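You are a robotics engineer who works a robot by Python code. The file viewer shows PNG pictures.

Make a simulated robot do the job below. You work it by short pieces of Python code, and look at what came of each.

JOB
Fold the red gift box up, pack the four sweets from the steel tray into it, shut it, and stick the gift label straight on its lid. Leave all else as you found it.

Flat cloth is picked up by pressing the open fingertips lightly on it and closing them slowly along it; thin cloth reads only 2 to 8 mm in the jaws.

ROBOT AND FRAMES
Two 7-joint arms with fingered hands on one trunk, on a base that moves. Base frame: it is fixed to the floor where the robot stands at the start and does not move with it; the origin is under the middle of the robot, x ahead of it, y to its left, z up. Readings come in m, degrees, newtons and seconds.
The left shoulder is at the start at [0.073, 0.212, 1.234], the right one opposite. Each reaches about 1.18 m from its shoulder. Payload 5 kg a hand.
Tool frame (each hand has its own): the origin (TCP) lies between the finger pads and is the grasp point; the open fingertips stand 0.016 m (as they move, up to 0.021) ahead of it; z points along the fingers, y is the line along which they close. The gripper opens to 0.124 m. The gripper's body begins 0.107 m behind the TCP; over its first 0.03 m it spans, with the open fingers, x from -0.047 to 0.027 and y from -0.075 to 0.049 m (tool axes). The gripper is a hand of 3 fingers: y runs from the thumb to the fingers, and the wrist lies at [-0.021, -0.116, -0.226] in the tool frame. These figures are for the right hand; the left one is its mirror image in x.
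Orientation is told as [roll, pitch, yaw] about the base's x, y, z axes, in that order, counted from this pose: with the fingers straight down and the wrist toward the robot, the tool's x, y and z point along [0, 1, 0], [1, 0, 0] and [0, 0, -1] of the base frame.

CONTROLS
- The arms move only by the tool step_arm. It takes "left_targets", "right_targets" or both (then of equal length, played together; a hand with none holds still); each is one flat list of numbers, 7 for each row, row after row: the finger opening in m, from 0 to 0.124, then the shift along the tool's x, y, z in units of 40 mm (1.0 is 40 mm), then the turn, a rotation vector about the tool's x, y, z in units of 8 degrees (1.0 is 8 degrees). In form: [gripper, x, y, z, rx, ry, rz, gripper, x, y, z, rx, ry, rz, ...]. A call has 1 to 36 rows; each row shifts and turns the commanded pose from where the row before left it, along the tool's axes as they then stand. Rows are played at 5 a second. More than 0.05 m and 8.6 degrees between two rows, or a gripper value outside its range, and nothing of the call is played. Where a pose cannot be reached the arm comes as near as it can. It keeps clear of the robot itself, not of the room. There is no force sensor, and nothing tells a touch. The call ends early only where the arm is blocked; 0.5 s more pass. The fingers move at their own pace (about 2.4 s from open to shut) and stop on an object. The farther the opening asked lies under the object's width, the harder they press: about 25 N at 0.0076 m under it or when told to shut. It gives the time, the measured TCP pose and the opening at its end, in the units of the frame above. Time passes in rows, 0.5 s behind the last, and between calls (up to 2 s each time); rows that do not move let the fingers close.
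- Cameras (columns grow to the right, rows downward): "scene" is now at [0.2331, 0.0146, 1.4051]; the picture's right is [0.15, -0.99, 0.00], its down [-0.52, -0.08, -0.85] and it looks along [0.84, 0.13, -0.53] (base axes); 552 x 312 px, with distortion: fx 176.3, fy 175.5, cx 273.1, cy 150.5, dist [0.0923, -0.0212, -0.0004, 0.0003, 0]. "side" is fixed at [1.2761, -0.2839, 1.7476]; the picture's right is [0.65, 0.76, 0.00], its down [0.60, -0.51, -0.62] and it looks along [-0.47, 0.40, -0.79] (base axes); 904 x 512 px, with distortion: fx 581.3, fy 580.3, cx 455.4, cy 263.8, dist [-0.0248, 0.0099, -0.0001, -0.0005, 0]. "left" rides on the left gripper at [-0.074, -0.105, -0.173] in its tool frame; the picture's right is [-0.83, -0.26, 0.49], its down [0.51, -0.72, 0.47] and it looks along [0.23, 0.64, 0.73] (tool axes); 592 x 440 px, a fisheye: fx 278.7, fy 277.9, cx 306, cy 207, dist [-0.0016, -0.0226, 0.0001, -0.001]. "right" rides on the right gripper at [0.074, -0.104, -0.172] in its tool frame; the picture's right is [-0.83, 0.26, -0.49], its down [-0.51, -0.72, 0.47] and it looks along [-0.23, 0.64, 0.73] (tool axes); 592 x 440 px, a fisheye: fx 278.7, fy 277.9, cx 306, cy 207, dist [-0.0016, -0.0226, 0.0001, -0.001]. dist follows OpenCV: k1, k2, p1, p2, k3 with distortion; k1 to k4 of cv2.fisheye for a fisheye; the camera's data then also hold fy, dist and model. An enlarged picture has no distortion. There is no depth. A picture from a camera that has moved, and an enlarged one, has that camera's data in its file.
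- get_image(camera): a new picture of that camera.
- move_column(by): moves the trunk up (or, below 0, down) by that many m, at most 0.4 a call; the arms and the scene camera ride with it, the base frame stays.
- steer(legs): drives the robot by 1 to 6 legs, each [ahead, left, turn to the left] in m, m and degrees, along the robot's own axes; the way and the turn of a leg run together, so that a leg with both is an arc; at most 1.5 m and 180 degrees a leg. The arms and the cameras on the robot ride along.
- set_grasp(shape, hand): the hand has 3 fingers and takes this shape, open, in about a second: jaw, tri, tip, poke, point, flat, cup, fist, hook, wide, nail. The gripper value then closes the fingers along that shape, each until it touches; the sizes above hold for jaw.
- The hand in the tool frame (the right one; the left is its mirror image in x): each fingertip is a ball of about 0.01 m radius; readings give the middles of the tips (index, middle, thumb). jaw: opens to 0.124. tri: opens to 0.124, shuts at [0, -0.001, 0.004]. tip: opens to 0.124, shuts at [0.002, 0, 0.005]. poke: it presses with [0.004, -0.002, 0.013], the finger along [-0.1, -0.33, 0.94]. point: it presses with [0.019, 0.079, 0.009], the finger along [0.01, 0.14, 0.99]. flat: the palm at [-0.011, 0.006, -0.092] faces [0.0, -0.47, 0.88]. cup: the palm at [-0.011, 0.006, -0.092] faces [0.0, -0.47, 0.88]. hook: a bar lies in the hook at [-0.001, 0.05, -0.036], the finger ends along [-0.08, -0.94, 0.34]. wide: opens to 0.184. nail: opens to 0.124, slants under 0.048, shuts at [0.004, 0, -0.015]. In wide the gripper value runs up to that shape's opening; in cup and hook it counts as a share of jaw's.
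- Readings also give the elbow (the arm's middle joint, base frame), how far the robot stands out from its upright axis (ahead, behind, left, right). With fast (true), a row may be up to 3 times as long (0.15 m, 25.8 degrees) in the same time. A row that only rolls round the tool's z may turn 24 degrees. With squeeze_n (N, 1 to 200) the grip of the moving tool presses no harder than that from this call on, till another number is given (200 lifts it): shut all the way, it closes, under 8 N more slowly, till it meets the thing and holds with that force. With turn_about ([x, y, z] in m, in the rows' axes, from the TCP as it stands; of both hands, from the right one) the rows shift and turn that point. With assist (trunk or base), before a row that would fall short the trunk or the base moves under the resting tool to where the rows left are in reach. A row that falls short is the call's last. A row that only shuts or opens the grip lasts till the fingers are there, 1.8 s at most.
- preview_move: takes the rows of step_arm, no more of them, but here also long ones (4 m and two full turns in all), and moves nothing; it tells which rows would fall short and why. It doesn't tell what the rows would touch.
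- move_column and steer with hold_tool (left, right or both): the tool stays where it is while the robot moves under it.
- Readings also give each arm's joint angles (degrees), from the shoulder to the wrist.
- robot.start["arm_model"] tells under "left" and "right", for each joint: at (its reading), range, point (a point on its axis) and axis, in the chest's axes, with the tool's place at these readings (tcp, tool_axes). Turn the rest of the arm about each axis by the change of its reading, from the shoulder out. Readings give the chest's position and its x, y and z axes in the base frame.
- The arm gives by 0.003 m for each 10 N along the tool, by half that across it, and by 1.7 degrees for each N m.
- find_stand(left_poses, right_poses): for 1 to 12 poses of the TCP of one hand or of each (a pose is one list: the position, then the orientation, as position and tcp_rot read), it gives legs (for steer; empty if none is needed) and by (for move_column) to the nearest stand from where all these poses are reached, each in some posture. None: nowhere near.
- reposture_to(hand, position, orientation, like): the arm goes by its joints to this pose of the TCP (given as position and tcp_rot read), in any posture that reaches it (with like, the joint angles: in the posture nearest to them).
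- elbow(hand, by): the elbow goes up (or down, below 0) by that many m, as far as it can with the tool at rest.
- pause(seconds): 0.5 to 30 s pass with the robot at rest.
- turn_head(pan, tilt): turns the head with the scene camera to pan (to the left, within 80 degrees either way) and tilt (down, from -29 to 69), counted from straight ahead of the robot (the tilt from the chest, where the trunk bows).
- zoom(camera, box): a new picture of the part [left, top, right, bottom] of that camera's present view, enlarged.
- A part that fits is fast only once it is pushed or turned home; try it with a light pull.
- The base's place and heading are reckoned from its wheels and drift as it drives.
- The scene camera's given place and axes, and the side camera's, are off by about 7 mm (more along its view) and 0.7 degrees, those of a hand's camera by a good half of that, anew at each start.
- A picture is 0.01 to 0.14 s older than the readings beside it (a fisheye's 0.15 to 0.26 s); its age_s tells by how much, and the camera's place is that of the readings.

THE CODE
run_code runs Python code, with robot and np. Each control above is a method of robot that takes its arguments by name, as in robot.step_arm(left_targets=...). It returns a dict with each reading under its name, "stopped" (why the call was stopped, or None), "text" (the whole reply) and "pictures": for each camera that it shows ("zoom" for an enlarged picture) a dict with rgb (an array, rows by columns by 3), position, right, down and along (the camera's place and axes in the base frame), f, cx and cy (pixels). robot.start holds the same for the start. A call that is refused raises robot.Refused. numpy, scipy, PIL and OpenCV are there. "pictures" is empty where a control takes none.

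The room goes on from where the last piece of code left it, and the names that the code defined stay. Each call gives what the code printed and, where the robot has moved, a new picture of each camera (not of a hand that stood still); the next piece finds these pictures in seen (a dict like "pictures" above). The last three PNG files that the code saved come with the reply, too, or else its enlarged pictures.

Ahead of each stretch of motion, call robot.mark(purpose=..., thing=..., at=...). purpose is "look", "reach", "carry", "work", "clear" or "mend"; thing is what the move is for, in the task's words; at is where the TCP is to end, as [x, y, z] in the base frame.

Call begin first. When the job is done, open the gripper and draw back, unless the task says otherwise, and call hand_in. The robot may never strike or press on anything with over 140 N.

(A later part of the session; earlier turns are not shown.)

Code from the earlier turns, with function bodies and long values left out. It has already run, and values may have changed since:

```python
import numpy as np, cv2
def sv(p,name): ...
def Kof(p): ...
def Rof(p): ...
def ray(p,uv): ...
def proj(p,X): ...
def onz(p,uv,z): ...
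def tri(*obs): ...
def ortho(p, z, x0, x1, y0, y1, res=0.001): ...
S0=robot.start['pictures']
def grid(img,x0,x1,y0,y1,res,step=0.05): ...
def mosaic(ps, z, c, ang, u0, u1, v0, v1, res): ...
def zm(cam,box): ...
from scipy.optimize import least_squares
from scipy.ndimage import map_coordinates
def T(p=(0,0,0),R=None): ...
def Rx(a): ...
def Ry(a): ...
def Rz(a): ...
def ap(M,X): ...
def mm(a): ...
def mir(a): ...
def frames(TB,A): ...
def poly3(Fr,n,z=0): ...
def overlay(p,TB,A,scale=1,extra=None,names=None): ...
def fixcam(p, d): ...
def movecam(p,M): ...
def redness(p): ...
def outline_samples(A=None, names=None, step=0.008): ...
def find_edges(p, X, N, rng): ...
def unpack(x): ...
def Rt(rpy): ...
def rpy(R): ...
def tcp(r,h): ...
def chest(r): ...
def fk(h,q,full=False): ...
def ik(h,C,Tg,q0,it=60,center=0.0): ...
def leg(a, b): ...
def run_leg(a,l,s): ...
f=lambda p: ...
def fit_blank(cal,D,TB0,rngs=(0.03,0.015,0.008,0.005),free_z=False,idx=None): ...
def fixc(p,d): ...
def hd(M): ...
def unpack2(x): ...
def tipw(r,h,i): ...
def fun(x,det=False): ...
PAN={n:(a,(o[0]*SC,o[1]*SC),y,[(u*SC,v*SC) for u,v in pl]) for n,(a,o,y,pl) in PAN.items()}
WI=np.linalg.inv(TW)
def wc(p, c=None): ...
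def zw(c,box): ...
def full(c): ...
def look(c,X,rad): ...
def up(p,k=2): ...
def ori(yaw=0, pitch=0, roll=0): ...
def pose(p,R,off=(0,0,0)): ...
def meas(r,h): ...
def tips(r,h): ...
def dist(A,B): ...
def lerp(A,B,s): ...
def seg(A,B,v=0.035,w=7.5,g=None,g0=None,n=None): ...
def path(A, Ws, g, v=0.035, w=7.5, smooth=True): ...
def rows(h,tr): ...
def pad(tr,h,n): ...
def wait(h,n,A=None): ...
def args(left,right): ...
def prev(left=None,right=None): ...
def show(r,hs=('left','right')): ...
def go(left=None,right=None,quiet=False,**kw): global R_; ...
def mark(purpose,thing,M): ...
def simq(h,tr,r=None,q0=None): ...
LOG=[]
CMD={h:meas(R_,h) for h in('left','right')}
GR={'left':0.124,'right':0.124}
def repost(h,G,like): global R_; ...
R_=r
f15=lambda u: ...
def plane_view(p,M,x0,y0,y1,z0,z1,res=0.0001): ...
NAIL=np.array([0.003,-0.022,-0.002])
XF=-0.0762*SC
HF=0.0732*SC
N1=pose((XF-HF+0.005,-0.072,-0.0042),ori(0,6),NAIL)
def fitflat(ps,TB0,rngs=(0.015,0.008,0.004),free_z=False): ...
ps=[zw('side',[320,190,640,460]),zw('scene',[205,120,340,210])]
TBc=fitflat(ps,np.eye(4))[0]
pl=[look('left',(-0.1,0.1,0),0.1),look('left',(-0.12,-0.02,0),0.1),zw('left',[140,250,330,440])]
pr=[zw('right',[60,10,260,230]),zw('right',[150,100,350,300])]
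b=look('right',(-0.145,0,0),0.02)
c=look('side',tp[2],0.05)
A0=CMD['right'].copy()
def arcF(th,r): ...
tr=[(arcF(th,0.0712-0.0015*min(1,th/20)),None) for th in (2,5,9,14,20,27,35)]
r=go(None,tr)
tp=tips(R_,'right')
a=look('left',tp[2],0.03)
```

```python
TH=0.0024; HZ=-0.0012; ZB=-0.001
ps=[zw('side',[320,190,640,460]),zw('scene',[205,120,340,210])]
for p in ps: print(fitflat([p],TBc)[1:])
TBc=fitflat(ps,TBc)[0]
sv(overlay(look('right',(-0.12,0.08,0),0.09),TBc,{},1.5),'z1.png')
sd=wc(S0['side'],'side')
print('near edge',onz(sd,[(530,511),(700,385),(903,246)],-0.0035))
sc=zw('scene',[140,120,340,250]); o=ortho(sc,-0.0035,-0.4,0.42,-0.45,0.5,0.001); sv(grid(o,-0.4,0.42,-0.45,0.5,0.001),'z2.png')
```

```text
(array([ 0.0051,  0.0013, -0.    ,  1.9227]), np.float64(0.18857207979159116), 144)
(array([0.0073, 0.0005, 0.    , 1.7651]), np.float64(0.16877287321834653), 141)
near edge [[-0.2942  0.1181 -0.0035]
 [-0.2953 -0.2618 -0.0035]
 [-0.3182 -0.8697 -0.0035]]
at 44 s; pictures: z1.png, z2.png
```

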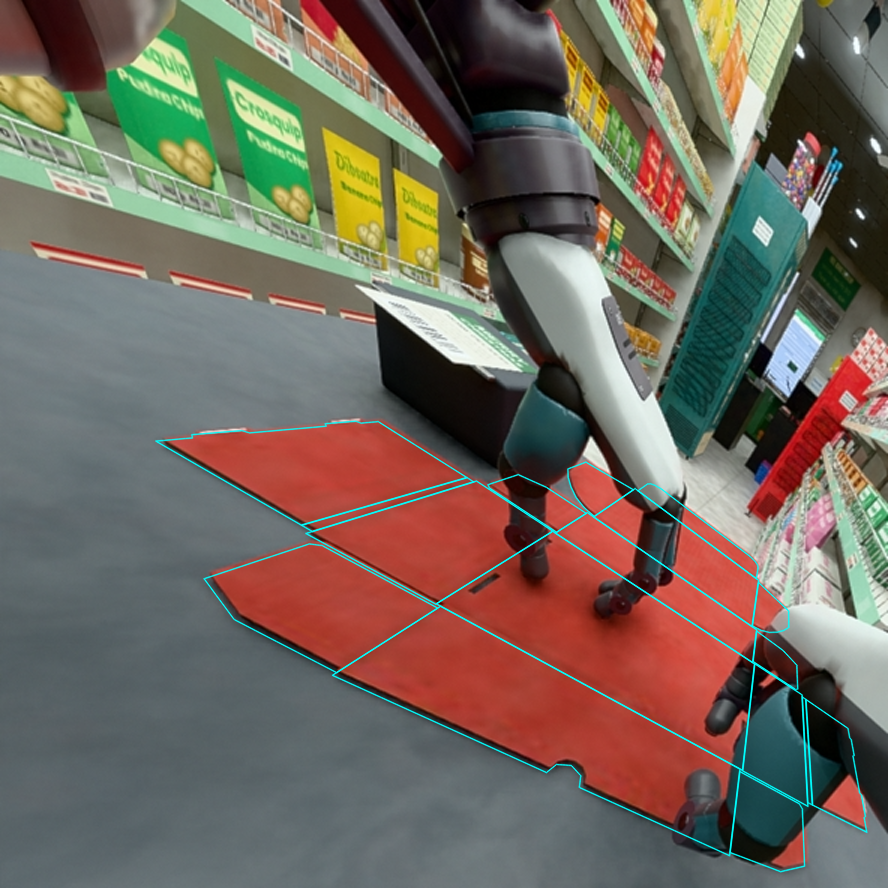

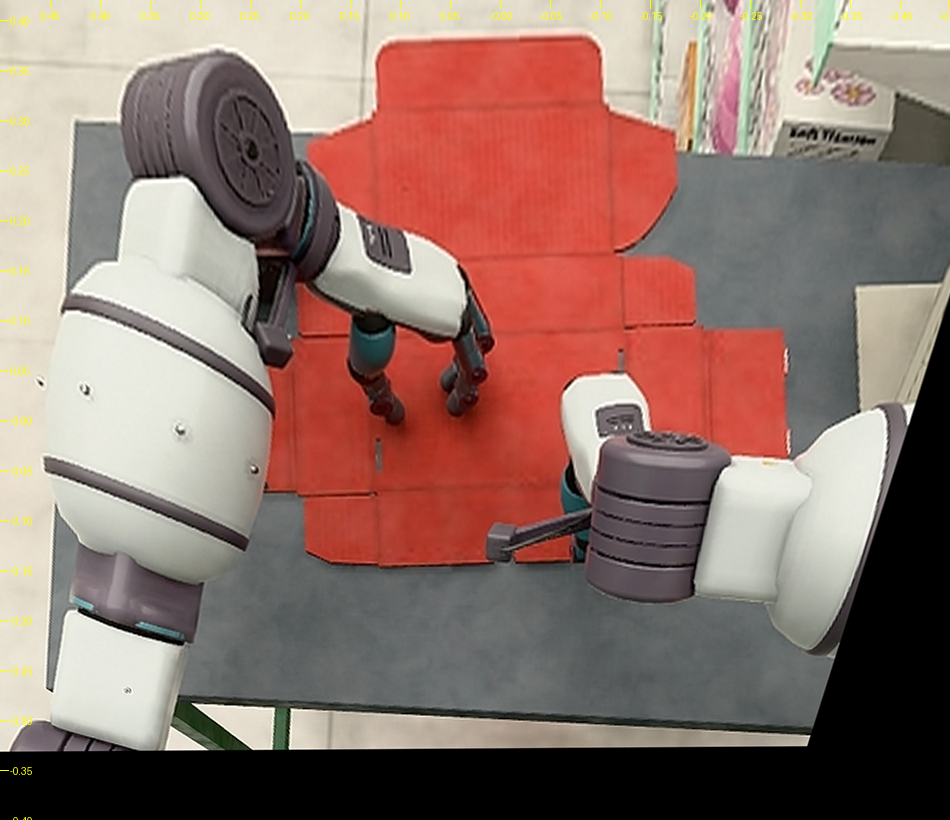

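```python
G=pose((0.355,-0.055,0.02),ori(0))
mark('reach','red gift box',G)
r=robot.set_grasp(shape='hook',hand='right'); R_=r; GR['right']=0.124; show(r,['right'])
tr=path(CMD['right'],[pose((-0.03,-0.11,0.09),ori(0)),pose((0.25,-0.09,0.08),ori(0)),G],0.124,v=0.04)
prev(None,tr); sq=simq('right',tr); print(sq[len(sq)//2],sq[-1])
M=meas(R_,'right'); sv(up(look('left',ap(M,[0,0.02,-0.05]),0.09),1.5),'z1.png')
```

```text
right tcp [-0.1097 -0.0757  0.0368] err mm [ 0.4 -0.7  0.7] rot err [ 0.2 -0.2  0.1] w 0.0402 q [60.8, 45.1, -87.3, 123.8, 9.2, -79.7, 87.0] elbow [-0.34 -0.52  0.31]
    tips(tool) [[0.0117, 0.0441, -0.0188], [-0.015, 0.0505, -0.0099], [0.0621, 0.061, -0.0544]] W [[-0.0679, -0.064, 0.0603], [-0.0606, -0.0907, 0.052], [-0.0551, -0.0137, 0.0976]]
preview 13 right hand would fall short: row 13 (row 13: the arm is stretched; short by 0.007 m and 0.0 degrees; the last pose is in reach with the trunk moved by -0.1 m; with assist the robot looks for a place from which the rows are in reach)
right fingertips at the last pose, as now bent (base frame): [[0.508, 0.229, 0.862], [0.506, 0.257, 0.853], [0.482, 0.183, 0.897]]
(array([ 71.6886,  34.7913, -76.1621,  89.3967,  34.7347, -65.9399,  61.3117]), np.float64(3.0898762000905425e-16), array([-0.2626, -0.4525,  0.351 ])) (array([ 80.0572,  -3.6236, -68.8759,   8.9354,  51.3081, -37.0644,  21.5748]), np.float64(0.0069331294861231536), array([-0.1834, -0.1431,  0.3884]))
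at 46 s; pictures: scene, right, side, z1.png
```

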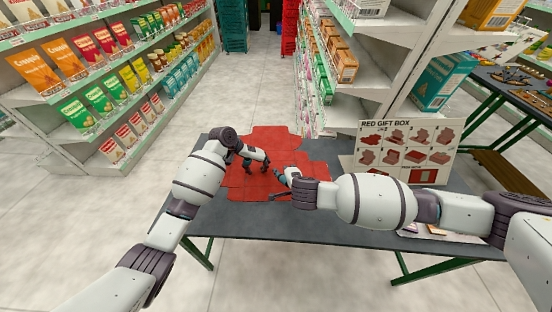

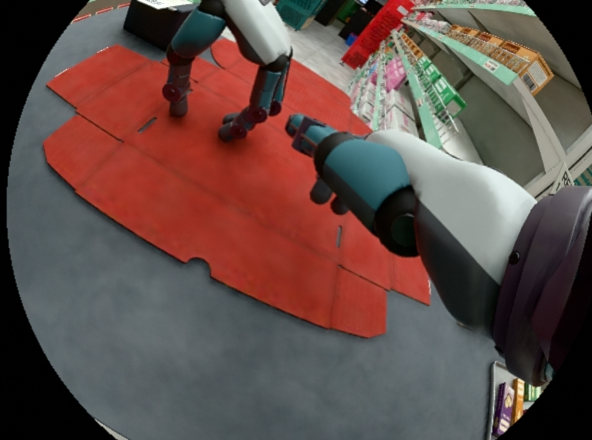

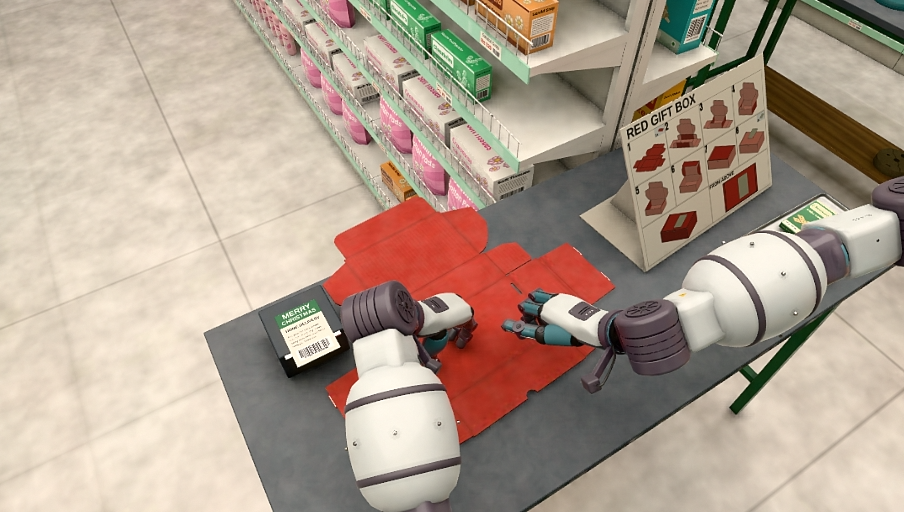

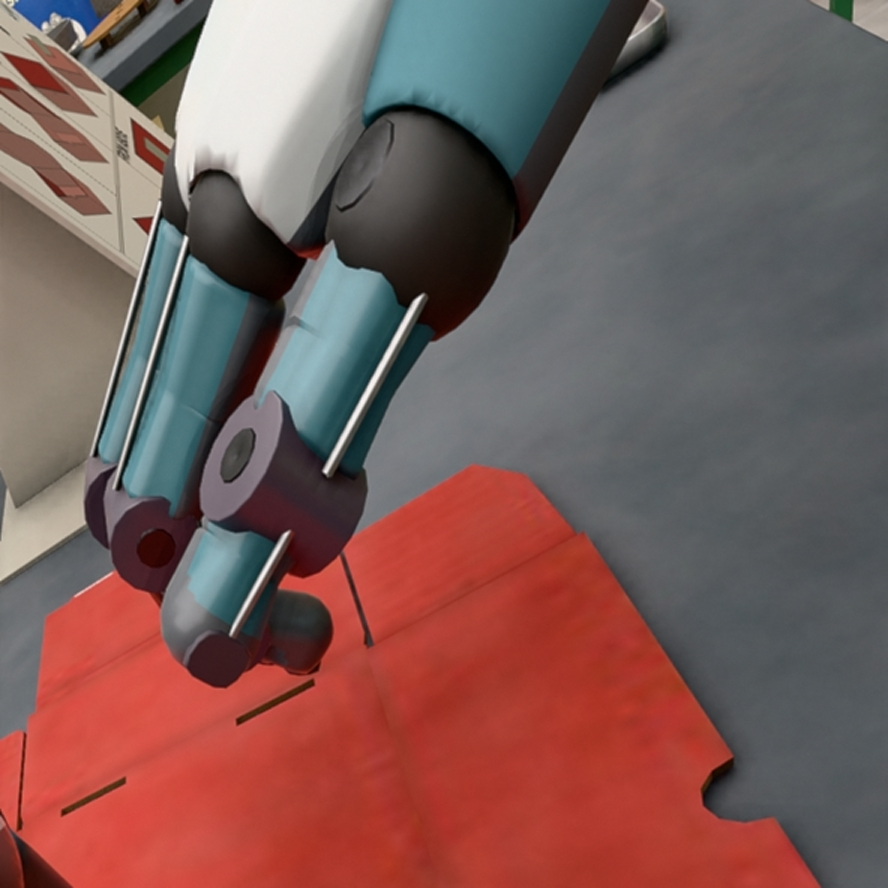

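```python
G=pose((0.362,-0.055,0.0),ori(0,12))
mark('reach','red gift box',G)
tr=path(CMD['right'],[pose((-0.03,-0.11,0.09),ori(0,8)),pose((0.28,-0.08,0.07),ori(0,12)),G],0.1,v=0.04)
prev(None,tr)
r=go(None,tr)
M=meas(R_,'right'); sv(look('side',ap(M,[0,0.02,-0.03]),0.08),'z1.png'); sv(up(look('right',ap(M,[0,0.04,-0.03]),0.06),1.5),'z2.png')
```

```text
preview 13 every row is in reach
right fingertips at the last pose, as now bent (base frame): [[0.506, 0.23, 0.851], [0.502, 0.258, 0.843], [0.488, 0.183, 0.889]]
TEXT ["right joints allow a turn about the tool's z of: [20.0, -10.0]"]
right tcp [ 0.3608 -0.0512  0.0016] err mm [-1.2  3.8  1.6] rot err [ 0.  -0.1  0.1] w 0.0322 q [76.1, 4.4, -80.6, 26.4, 35.1, -30.1, 49.4] elbow [-0.19 -0.21  0.35]
    tips(tool) [[0.0119, 0.0287, -0.0255], [-0.0151, 0.0318, -0.0186], [0.0622, 0.059, -0.0514]] W [[0.3835, -0.0392, 0.0325], [0.3881, -0.0662, 0.0264], [0.4077, 0.0111, 0.0642]]
at 50 s; pictures: scene, right, side, z1.png, z2.png
```

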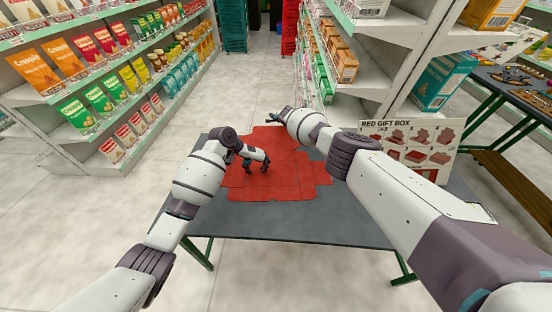

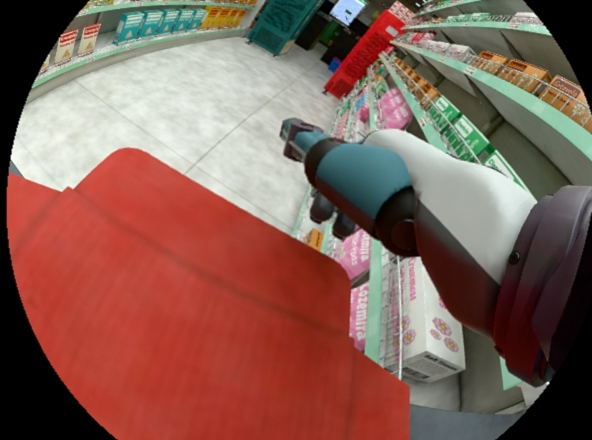

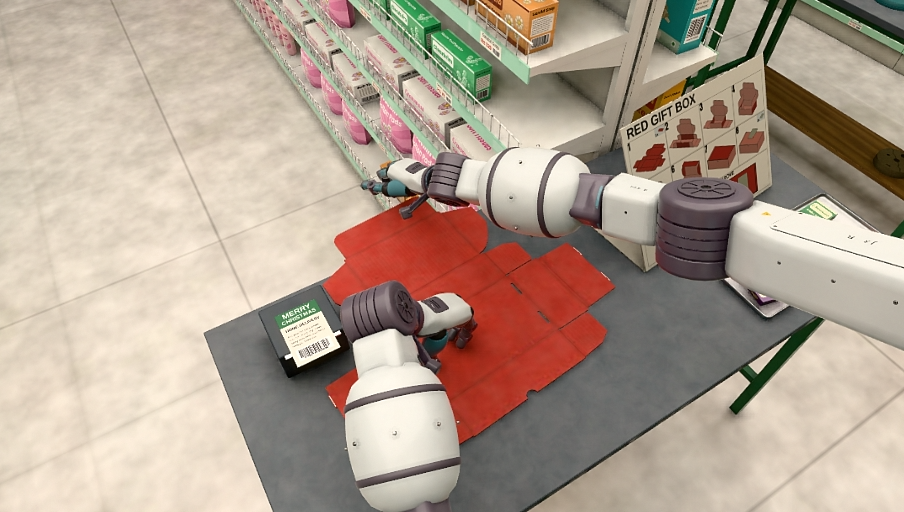

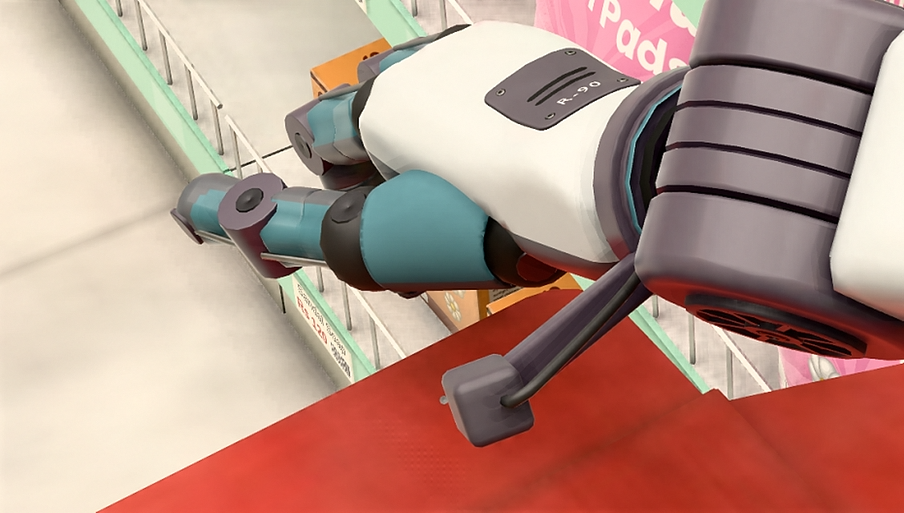

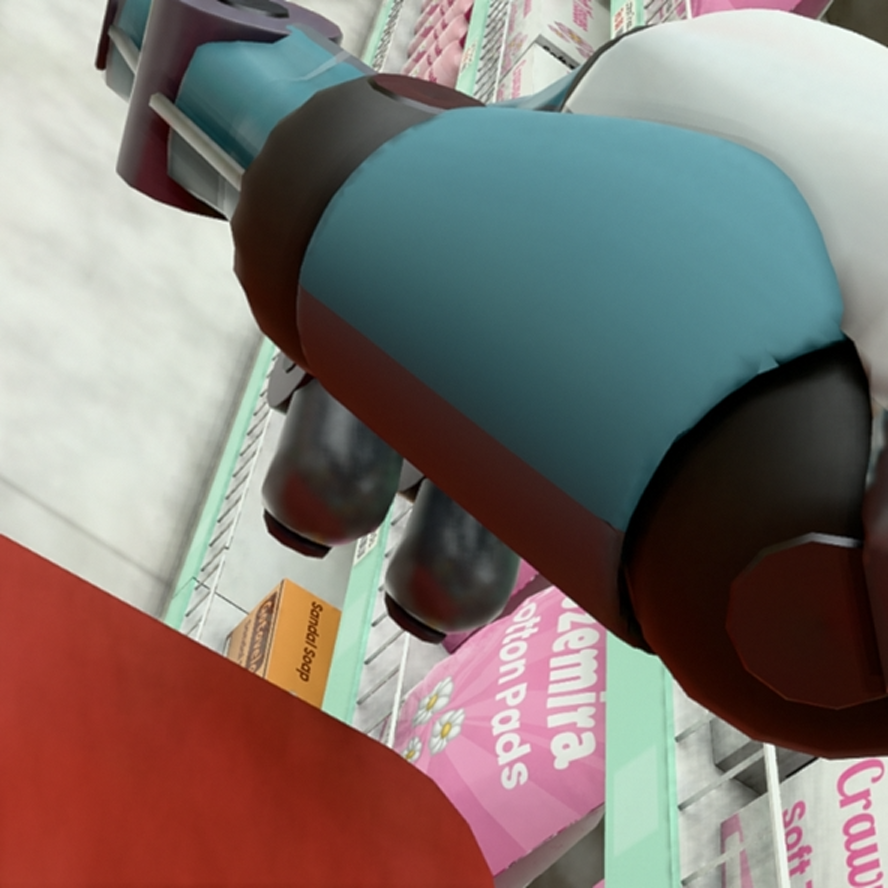

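```python
IX=np.array([0.0119,0.0287,-0.0255]); XH=0.0845
def hk(th,rho,pitch,y=-0.042):
    t=np.radians(th); return pose((XH+rho*np.cos(t)+0.0135*np.sin(t),y,-0.002+rho*np.sin(t)-0.0135*np.cos(t)),ori(0,pitch),IX)
w1=pose((0.394,-0.042,0.015),ori(0,20),IX); w2=pose((0.394,-0.042,-0.018),ori(0,21),IX); w3=hk(-0.4,0.282,19)
tr=seg(CMD['right'],w1,n=2)+seg(w1,w2,n=2)+seg(w2,w3,n=2)
tr+=[(hk(th,rho,p),None) for th,rho,p in ((2,.281,17),(6,.280,14),(11,.278,11),(17,.276,9),(24,.274,8),(32,.273,8),(40,.272,8))]
prev(None,tr); print([round(q[3]) for q,e,el in simq('right',tr)])
mark('work','red gift box',tr[-1][0])
r=go(None,tr); show(r,['left'])
sv(overlay(look('side',(0.17,0,0.08),0.2),TBc,{'B':40}),'z1.png'); sv(overlay(look('left',(0.17,-0.05,0.08),0.2),TBc,{'B':40},1.5),'z2.png')
```

```text
preview 13 right hand would fall short: row 3, 4 (row 3: the arm is stretched; short by 0.007 m and 0.0 degrees; another posture of the arm reaches the last pose; with assist the robot looks for a place from which the rows are in reach)
right fingertips at the last pose, as now bent (base frame): [[0.603, 0.212, 0.986], [0.604, 0.239, 0.98], [0.569, 0.167, 1.015]]
[24, 19, 9, 9, 15, 28, 31, 35, 40, 46, 53, 61, 69]
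TEXT ['right hand out of reach, approached as far as the arm can: row 3 (row 3: the arm is stretched; short by 0.007 m and 0.0 degrees)', "right joints allow a turn about the tool's z of: [0.0, 0.0]"]
right tcp [ 0.3742 -0.0537 -0.0272] err mm [  97.5    0.2 -160.5] rot err [ -0.3 -12.3   0.1] w 0.0322 q [74.0, -3.4, -82.0, 9.6, 20.8, -15.5, 62.1] elbow [-0.21 -0.14  0.33]
    tips(tool) [[0.0119, 0.0287, -0.0255], [-0.0145, 0.0326, -0.0189], [0.0622, 0.059, -0.0514]] W [[0.3922, -0.0416, 0.0066], [0.3982, -0.068, 0.0019], [0.4116, 0.0089, 0.0411]]
left tcp [0.0017 0.0751 0.0176] err mm [1.7 0.1 5.6] rot err [-0.6 -0.2  0.2] w 0.0406 q [35.4, 15.5, -20.9, 90.4, 52.5, -85.6, -50.8] elbow [-0.41  0.33  0.13]
    tips(tool) [[-0.0084, 0.0304, 0.0051], [0.015, 0.0299, 0.0057], [0.0, -0.0307, 0.0028]] W [[0.0015, 0.0436, 0.0122], [0.024, 0.0502, 0.0117], [-0.0063, 0.1047, 0.015]]
at 51 s; pictures: scene, right, side, z1.png, z2.png
```

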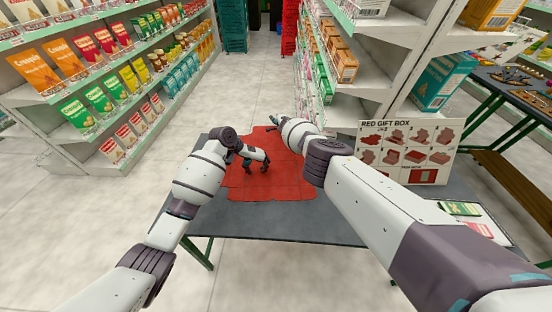

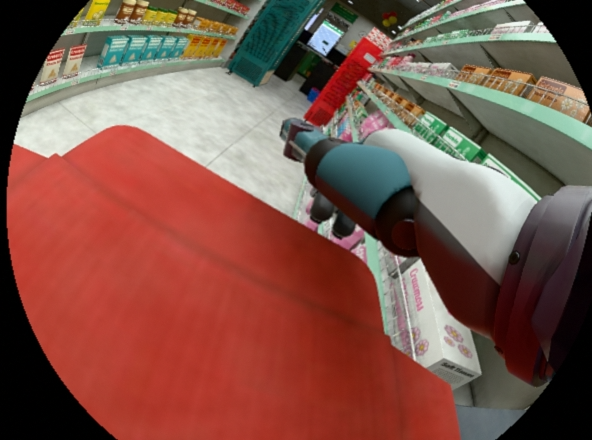

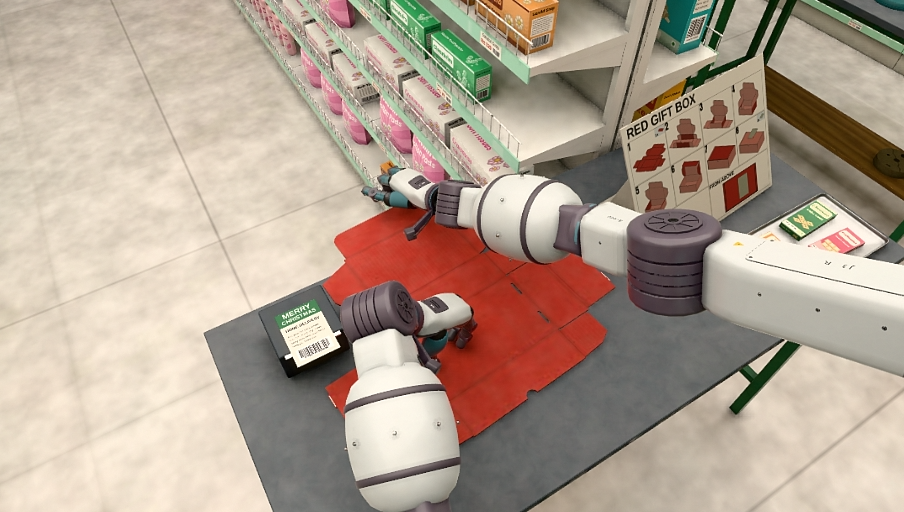

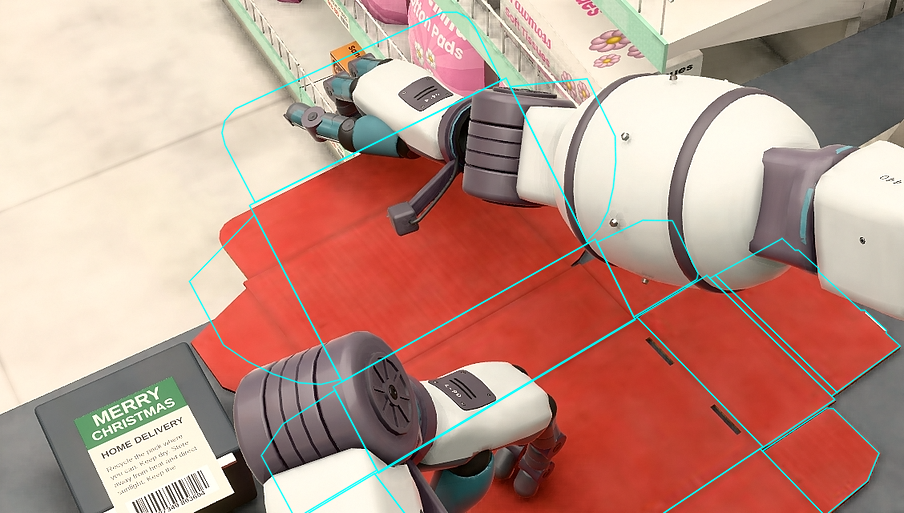

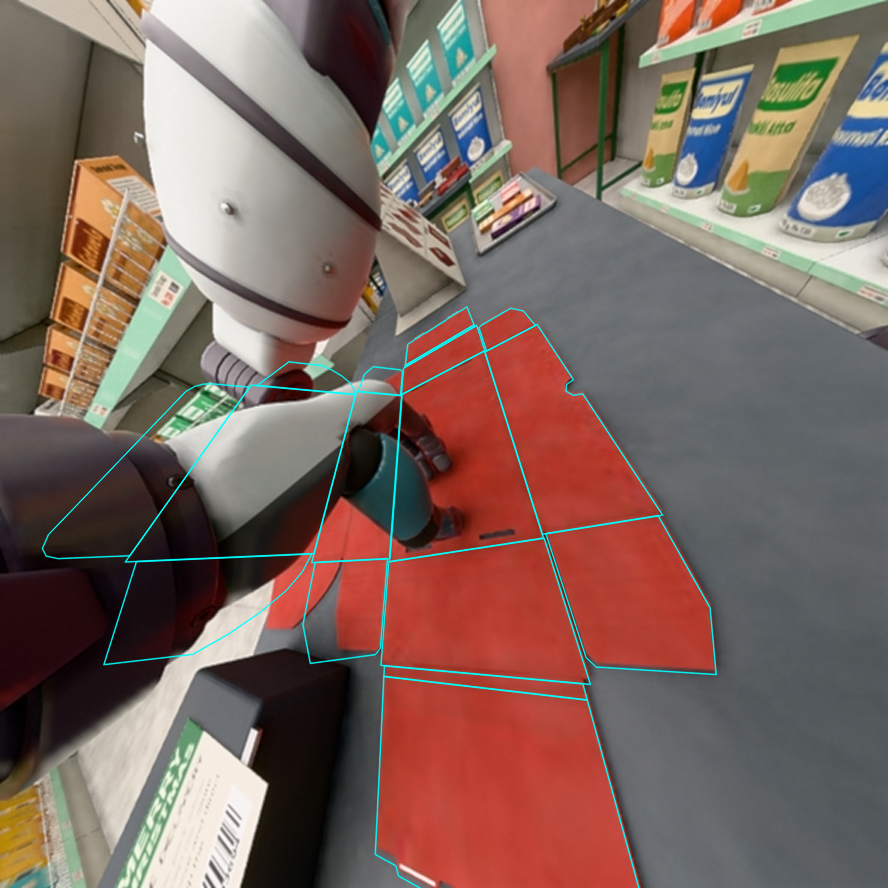

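```python
def ok(left=None,right=None,**kw):
    a=args(left,right); n=len(list(a.values())[0]); good=True
    if n>36:
        a={h:t[:36] for h,t in a.items()}
    t=robot.preview_move(**{h+'_targets':rows(h,t) for h,t in a.items()},**kw)['text'].split('\n')
    good=t[0].startswith('every row is in reach')
    if not good: print('PREVIEW',t)
    return good
def go(left=None,right=None,quiet=False,force=False,**kw):
    global R_
    a=args(left,right); n=len(list(a.values())[0])
    for i in range(0,n,36):
        part={h:t[i:i+36] for h,t in a.items()}
        if not ok(part.get('left'),part.get('right')) and not force: raise RuntimeError('preview short')
        r=robot.step_arm(**{h+'_targets':rows(h,t) for h,t in part.items()},**kw); R_=r
        for h,t in part.items():
            CMD[h]=t[-1][0]
            for _,g in t:
                if g is not None: GR[h]=g
        extra=[l for l in r['text'].split('\n') if l.split(':')[0] not in robot.start and 'joints allow' not in l]
        if extra: print('TEXT',extra)
        if r['stopped'] or any('out of reach' in l for l in extra):
            print('STOPPED',r['stopped']); show(r)
            for h in part: CMD[h]=meas(r,h)
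            raise RuntimeError('stopped')
    LOG.append((r,{h:CMD[h].copy() for h in CMD}))
    if not quiet: show(r,list(a))
    return r
CMD['right']=meas(R_,'right')
mark('reach','red gift box',w2)
r=robot.move_column(by=-0.04,hold_tool='both'); R_=r; show(r); print(r['stopped'],(WI@chest(r))[:3,3],r['trunk travel left (down, up)'])
```

```text
left tcp [0.0024 0.075  0.0163] err mm [ 2.4 -0.   4.3] rot err [-0.6 -0.3  0.2] w 0.0408 q [41.5, 15.6, -18.8, 98.4, 52.0, -90.8, -46.8] elbow [-0.4   0.33  0.09]
    tips(tool) [[-0.0084, 0.0289, 0.0045], [0.0155, 0.0284, 0.0046], [0.0, -0.0307, 0.0028]] W [[0.0019, 0.0449, 0.0115], [0.0248, 0.0517, 0.0115], [-0.0056, 0.1046, 0.0137]]
right tcp [ 0.3775 -0.0534 -0.0251] err mm [3.3 0.3 2.1] rot err [-0.   0.  -0.1] w 0.0322 q [83.0, 12.6, -86.7, 43.8, 14.7, -33.4, 74.6] elbow [-0.17 -0.28  0.3 ]
    tips(tool) [[0.0119, 0.0287, -0.0255], [-0.0145, 0.0326, -0.0189], [0.0622, 0.059, -0.0514]] W [[0.3956, -0.0413, 0.0087], [0.4015, -0.0678, 0.004], [0.415, 0.0091, 0.0432]]
None [-0.6276 -0.0032  0.5068] [-0.508, 0.056]
at 53 s; pictures: scene, side
```

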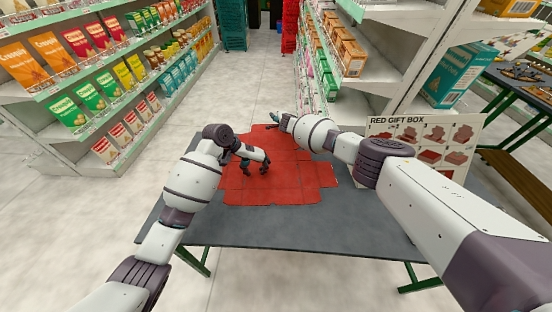

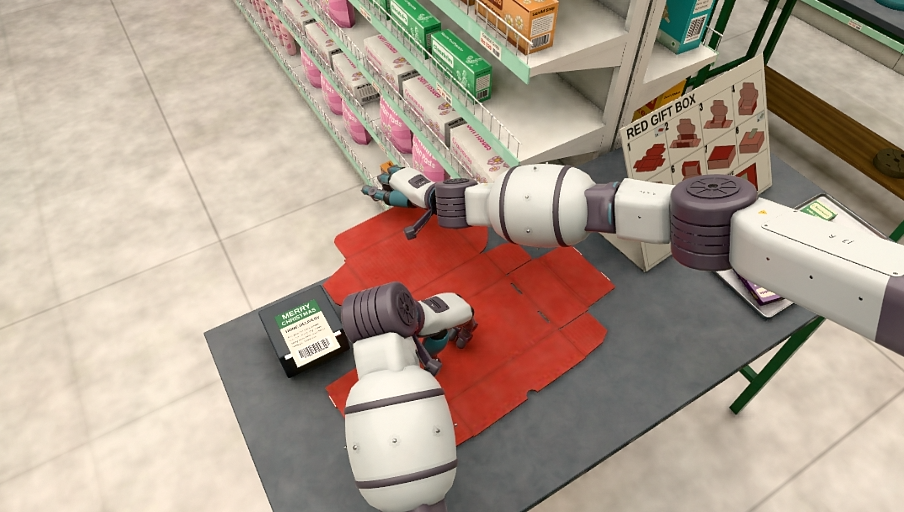

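```python
CMD['right']=lerp(CMD['right'],meas(R_,'right'),0.7)
w2=pose((0.393,-0.042,-0.018),ori(0,17),IX); w3=hk(-0.4,0.282,14)
tr=seg(CMD['right'],w2,n=2)+seg(w2,w3,n=2)
tr+=[(hk(th,rho,p),None) for th,rho,p in ((2,.281,12),(6,.280,10),(11,.278,9),(17,.276,8),(24,.274,8),(32,.273,8),(40,.272,8))]
mark('work','red gift box',tr[-1][0])
r=go(None,tr); show(r,['left'])
sv(overlay(look('side',(0.17,0,0.08),0.2),TBc,{'B':40}),'z1.png'); sv(overlay(look('left',(0.17,-0.05,0.08),0.2),TBc,{'B':40},1.5),'z2.png')
```

```text
right tcp [ 0.2783 -0.0558  0.1361] err mm [ 1.6 -1.9  2.8] rot err [ 0.3 -0.  -0.3] w 0.0321 q [93.6, 27.3, -85.4, 77.0, 38.4, -59.3, 63.8] elbow [-0.17 -0.4   0.39]
    tips(tool) [[0.0105, 0.0289, -0.0253], [-0.0145, 0.0326, -0.0189], [0.0622, 0.059, -0.0514]] W [[0.3034, -0.0456, 0.1652], [0.3079, -0.0706, 0.1592], [0.3299, 0.0058, 0.1955]]
left tcp [0.0028 0.0748 0.0163] err mm [ 2.8 -0.2  4.3] rot err [-0.6 -0.2  0.1] w 0.041 q [41.7, 15.6, -18.8, 98.3, 52.1, -90.9, -46.7] elbow [-0.4   0.33  0.08]
    tips(tool) [[-0.0087, 0.0301, 0.0048], [0.0155, 0.0284, 0.0046], [0.0, -0.0307, 0.0028]] W [[0.0022, 0.0435, 0.0112], [0.0251, 0.0514, 0.0115], [-0.0052, 0.1044, 0.0137]]
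at 56 s; pictures: scene, right, side, z1.png, z2.png
```

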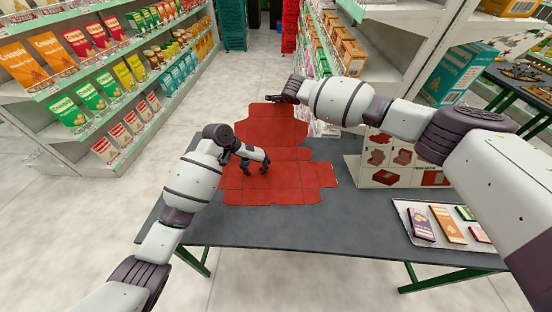

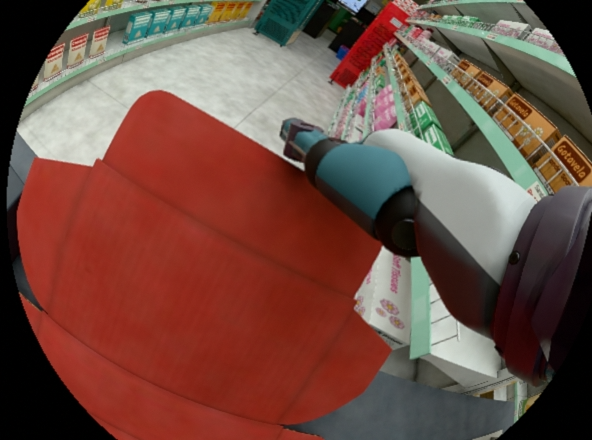

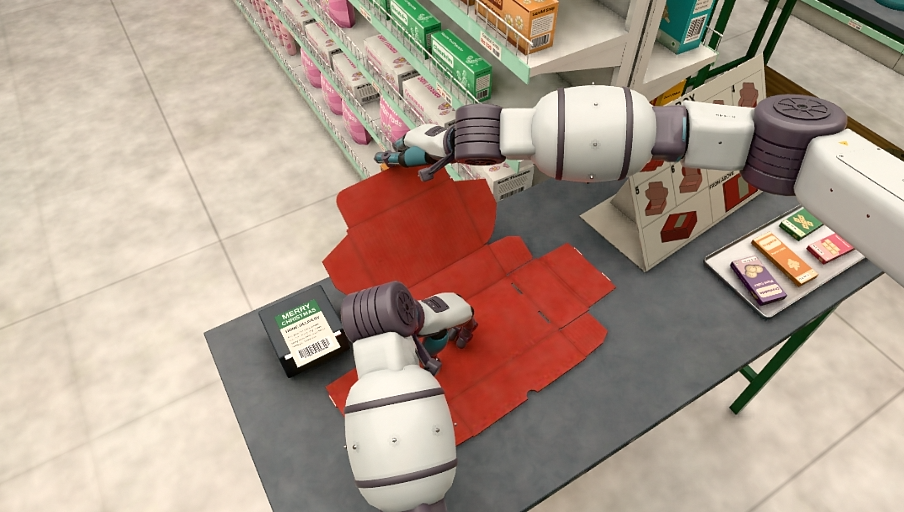

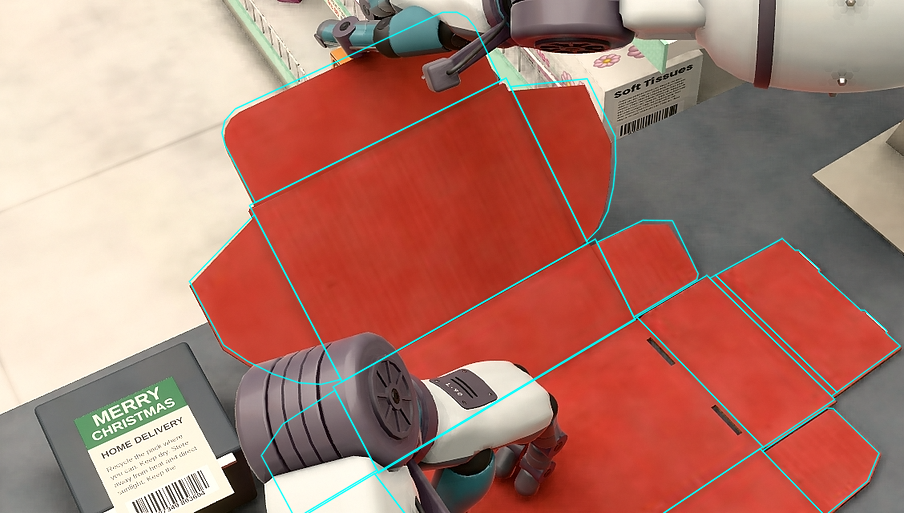

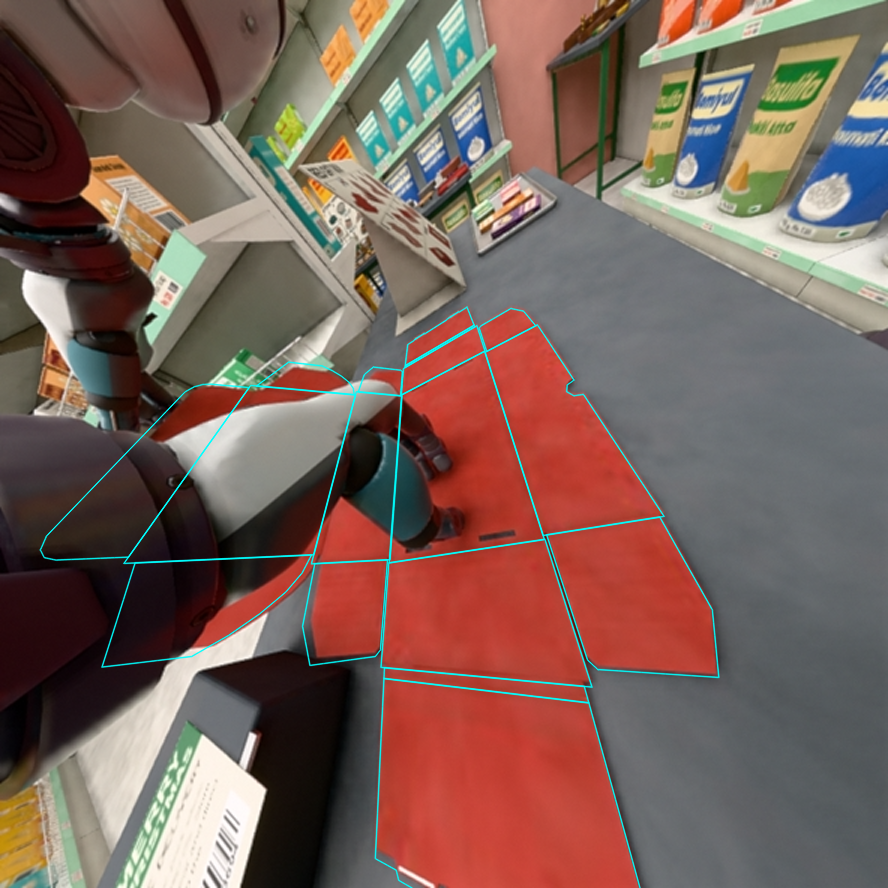

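```python
lib5=r'''
def samples2(step=0.006):
    out=[]
    for n in PAN:
        if n=='base': continue
        q=mm(PAN[n][3]); area=np.sum(q[:,0]*np.roll(q[:,1],-1)-q[:,1]*np.roll(q[:,0],-1))
        for a,b in zip(q,np.roll(q,-1,0)):
            L=np.linalg.norm(b-a)
            if L<0.014: continue
            t=(b-a)/L; nr=np.array([t[1],-t[0]])*np.sign(area)
            for s in np.arange(0.004,L-0.003,step): out.append((n,np.r_[a+t*s,0],np.r_[nr,0],np.r_[t,0]))
    return out
OS2=samples2(); S2n=np.array([o[0] for o in OS2]); S2x=np.array([o[1] for o in OS2]); S2N=np.array([o[2] for o in OS2]); S2T=np.array([o[3] for o in OS2])
def place(TB,A,cam=None):
    Fr=frames(TB,A); X=np.zeros_like(S2x); N=np.zeros_like(X); Tn=np.zeros_like(X)
    for n in PAN:
        m=S2n==n; F=Fr[n]; x=S2x[m].copy()
        if cam is not None and (cam-F[:3,3])@F[:3,2]<0: x[:,2]=-TH
        X[m]=ap(F,x); N[m]=S2N[m]@F[:3,:3].T; Tn[m]=S2T[m]@F[:3,:3].T
    return X,N,Tn
def visible(TB,A,X,N,cam):
    # the point 3 mm outside the edge must have no panel on its whole ray, the point itself none in front
    Fr=frames(TB,A); good=np.ones(len(X),bool)
    for n in PAN:
        Fi=np.linalg.inv(Fr[n]); c=ap(Fi,cam); Y=ap(Fi,X+N*0.004); d=Y-c; t=-c[2]/np.where(abs(d[:,2])<1e-9,1e-9,d[:,2]); q=c+d*t[:,None]
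        pl=np.array(PAN[n][3],np.float32)
        good&=~np.array([tt>0 and cv2.pointPolygonTest(pl,(float(u[0]*1000),float(u[1]*1000)),False)>=0 for u,tt in zip(q,t)])
    return good
def find_edges2(p,X,N,Tn,rng,use):
    a=p['rgb'].astype(np.float32); red=(a[...,0]-np.maximum(a[...,1],a[...,2])); h,w=red.shape; ok_=(((X-p['position'])@p['along'])>0.04)&use
    u=proj(p,X); t=proj(p,X+Tn*0.001)-u; t/=np.linalg.norm(t,axis=1)[:,None]+1e-12; n=np.c_[t[:,1],-t[:,0]]
    n*=np.sign(np.sum((proj(p,X+N*0.001)-u)*n,1))[:,None]; res=[]
    for i in np.where(ok_)[0]:
        R=max(3,rng*p['f']/np.linalg.norm(X[i]-p['position'])); s=np.arange(-R,R,0.25); q=u[i]+s[:,None]*n[i]
        if q[:,0].min()<1 or q[:,1].min()<1 or q[:,0].max()>w-2 or q[:,1].max()>h-2: continue
        v=map_coordinates(red,[q[:,1],q[:,0]],order=1); hi=np.median(v[:6])
        if hi<45 or np.median(v[-6:])>0.3*hi: continue
        k=np.argmax(v<hi*0.55)
        if k<2: continue
        f=(v[k-1]-hi*0.55)/(v[k-1]-v[k]); res.append((i,*(q[k-1]+f*(q[k]-q[k-1])),*n[i]))
    return np.array(res).reshape(-1,5)
def mkTB(y): return T((y[0],y[1],y[3]),Rz(y[2])@Ry(y[4])@Rx(y[5]))
def fitA(ps,y0,A0,free,pts=(),rngs=(0.015,0.008,0.004),psig=(0.02,0.02,5,0.0007,0.05,0.05),asig=20):
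    # y: x,y,yaw,z,pitch,roll of the base panel; pts: (picture, panel, local mm xyz, pixel)
    x=np.r_[y0,[A0.get(n,0) for n in free]].astype(float); xp=x.copy(); xp[3:6]=(ZB*0,0,0) if psig[4]<1 else xp[3:6]; sg=np.r_[psig,[asig]*len(free)]
    un=lambda x:(mkTB(x[:6]),{**A0,**dict(zip(free,x[6:]))})
    for rng in ((None,) if len(pts) else ())+tuple(rngs):
        TB,A=un(x); ob=[]
        for p in (ps if rng else []):
            X,N,Tn=place(TB,A,p['position']); e=find_edges2(p,X,N,Tn,rng,visible(TB,A,X,N,p['position']))
            if len(e): ob.append((p,e,e[:,0].astype(int),np.linalg.norm(X[e[:,0].astype(int)]-p['position'],axis=1)/p['f']))
        def fun(x):
            TB,A=un(x); out=[]
            for p,e,i,w in ob:
                r=np.sum((proj(p,place(TB,A,p['position'])[0][i])-e[:,1:3])*e[:,3:5],1)*w/0.001; out.append(0.5*np.sign(r)*np.sqrt(np.log1p(r*r)))
            Fr=frames(TB,A)
            for p,n,l,uv in pts:
                X=ap(Fr[n],np.array(l)/1000); out.append((proj(p,X)[0]-uv)*np.linalg.norm(X-p['position'])/p['f']/0.001)
            return np.concatenate(out+[(x-xp)/sg])
        s=least_squares(fun,x,x_scale=sg); x=s.x
    sd=np.sqrt(np.diag(np.linalg.inv(s.jac.T@s.jac))); TB,A=un(x)
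    print('pose',np.round(x[:6],4),'n',[len(e) for p,e,i,w in ob],'med',round(float(np.median(abs(s.fun))*2),2),{n:(round(float(A[n]),1),round(float(v),1)) for n,v in zip(free,sd[6:])})
    return x[:6],A
'''
open('lib5.py','w').write(lib5); exec(lib5)
YB=np.r_[TBc[0,3],TBc[1,3],hd(TBc),0,0,0]
ps=[look('side',(0.1,0,0.05),0.25),look('scene',(0.1,0,0.05),0.27)]
YB,AN=fitA(ps,YB,{'B':33,'lid':8},['B','lid','tuck','DL','DR','F'])
sv(overlay(ps[0],mkTB(YB),AN),'z1.png'); sv(overlay(ps[1],mkTB(YB),AN,2),'z2.png')
```

```text
pose [ 0.0053  0.0002  1.6903  0.     -0.0002  0.0072] n [208, 242] med 0.48 {'B': (29.2, 1.4), 'lid': (12.0, 2.3), 'tuck': (10.1, 3.6), 'DL': (-4.2, 2.5), 'DR': (-1.2, 1.4), 'F': (2.6, 0.6)}
at 56 s; pictures: z1.png, z2.png
```

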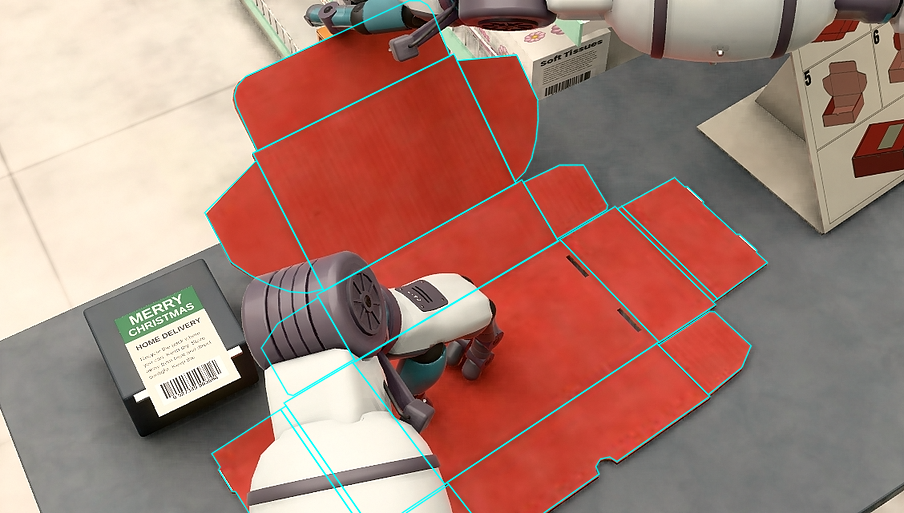

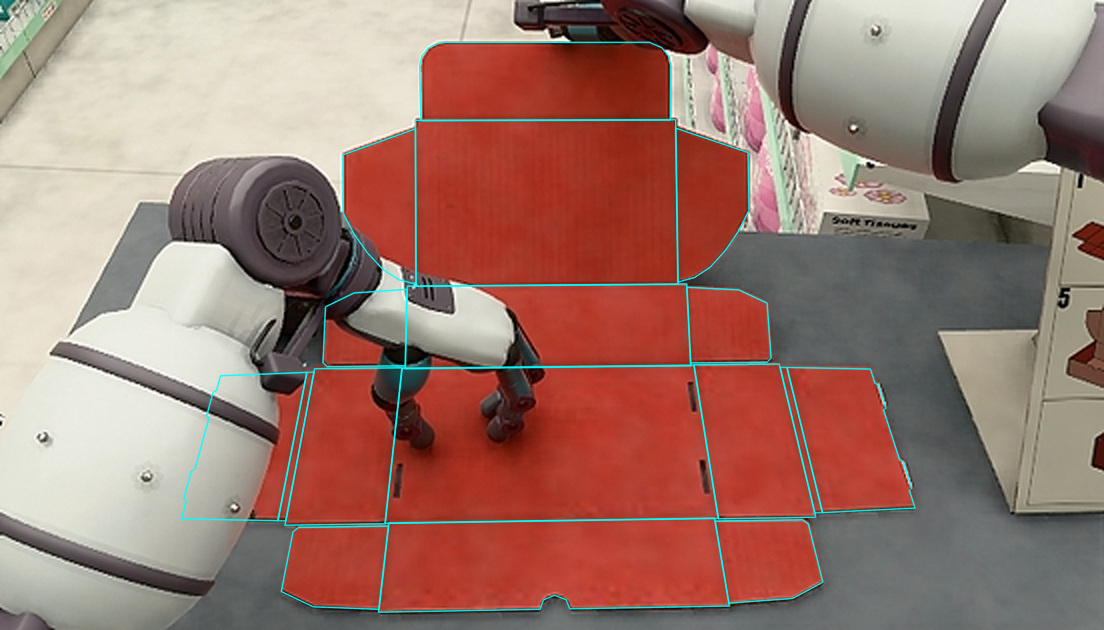

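```python
tr=[(hk(th,rho,p),None) for th,rho,p in ((48,.271,7),(56,.270,6),(64,.269,5),(72,.268,4),(80,.267,3),(87,.266,2),(93,.266,0))]
mark('work','red gift box',tr[-1][0])
r=go(None,tr); show(r,['left'])
ps=[look('side',(0.04,0,0.1),0.25),look('scene',(0.04,0,0.1),0.27),look('right',(0.08,0,0.15),0.16)]
YB,AN=fitA(ps[:2],YB,{'B':80,'lid':14,'tuck':8},['B','lid','tuck','DL','DR','F'],rngs=(0.025,0.015,0.008,0.004))
sv(overlay(ps[0],mkTB(YB),AN),'z1.png'); sv(overlay(ps[1],mkTB(YB),AN,2),'z2.png'); sv(up(look('left',(-0.13,0.17,0),0.04),1.5),'z3.png')
```

```text
right tcp [ 0.0522 -0.0531  0.2375] err mm [-3.2  0.8 -1.4] rot err [ 0.5 -0.3  0.1] w 0.0323 q [97.9, 40.5, -82.4, 114.7, 47.3, -83.4, 75.3] elbow [-0.22 -0.49  0.43]
    tips(tool) [[0.0102, 0.0286, -0.0264], [-0.0145, 0.0326, -0.0189], [0.0622, 0.059, -0.0514]] W [[0.0806, -0.0431, 0.2641], [0.0847, -0.0677, 0.2564], [0.1108, 0.0087, 0.2897]]
left tcp [0.0022 0.0744 0.0164] err mm [ 2.2 -0.6  4.4] rot err [-0.6 -0.2  0.2] w 0.0418 q [41.6, 15.6, -18.8, 98.2, 52.0, -90.8, -46.8] elbow [-0.4   0.33  0.09]
    tips(tool) [[-0.0087, 0.0301, 0.0048], [0.0155, 0.0284, 0.0046], [0.0, -0.0307, 0.0028]] W [[0.0017, 0.0431, 0.0113], [0.0246, 0.051, 0.0116], [-0.0058, 0.104, 0.0138]]
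pose [ 0.0051  0.      1.6795  0.0004 -0.0032  0.0087] n [188, 216] med 0.42 {'B': (78.8, 0.7), 'lid': (18.3, 0.9), 'tuck': (1.6, 1.3), 'DL': (3.0, 3.3), 'DR': (0.3, 0.9), 'F': (2.8, 0.7)}
at 58 s; pictures: scene, right, side, z1.png, z2.png, z3.png
```

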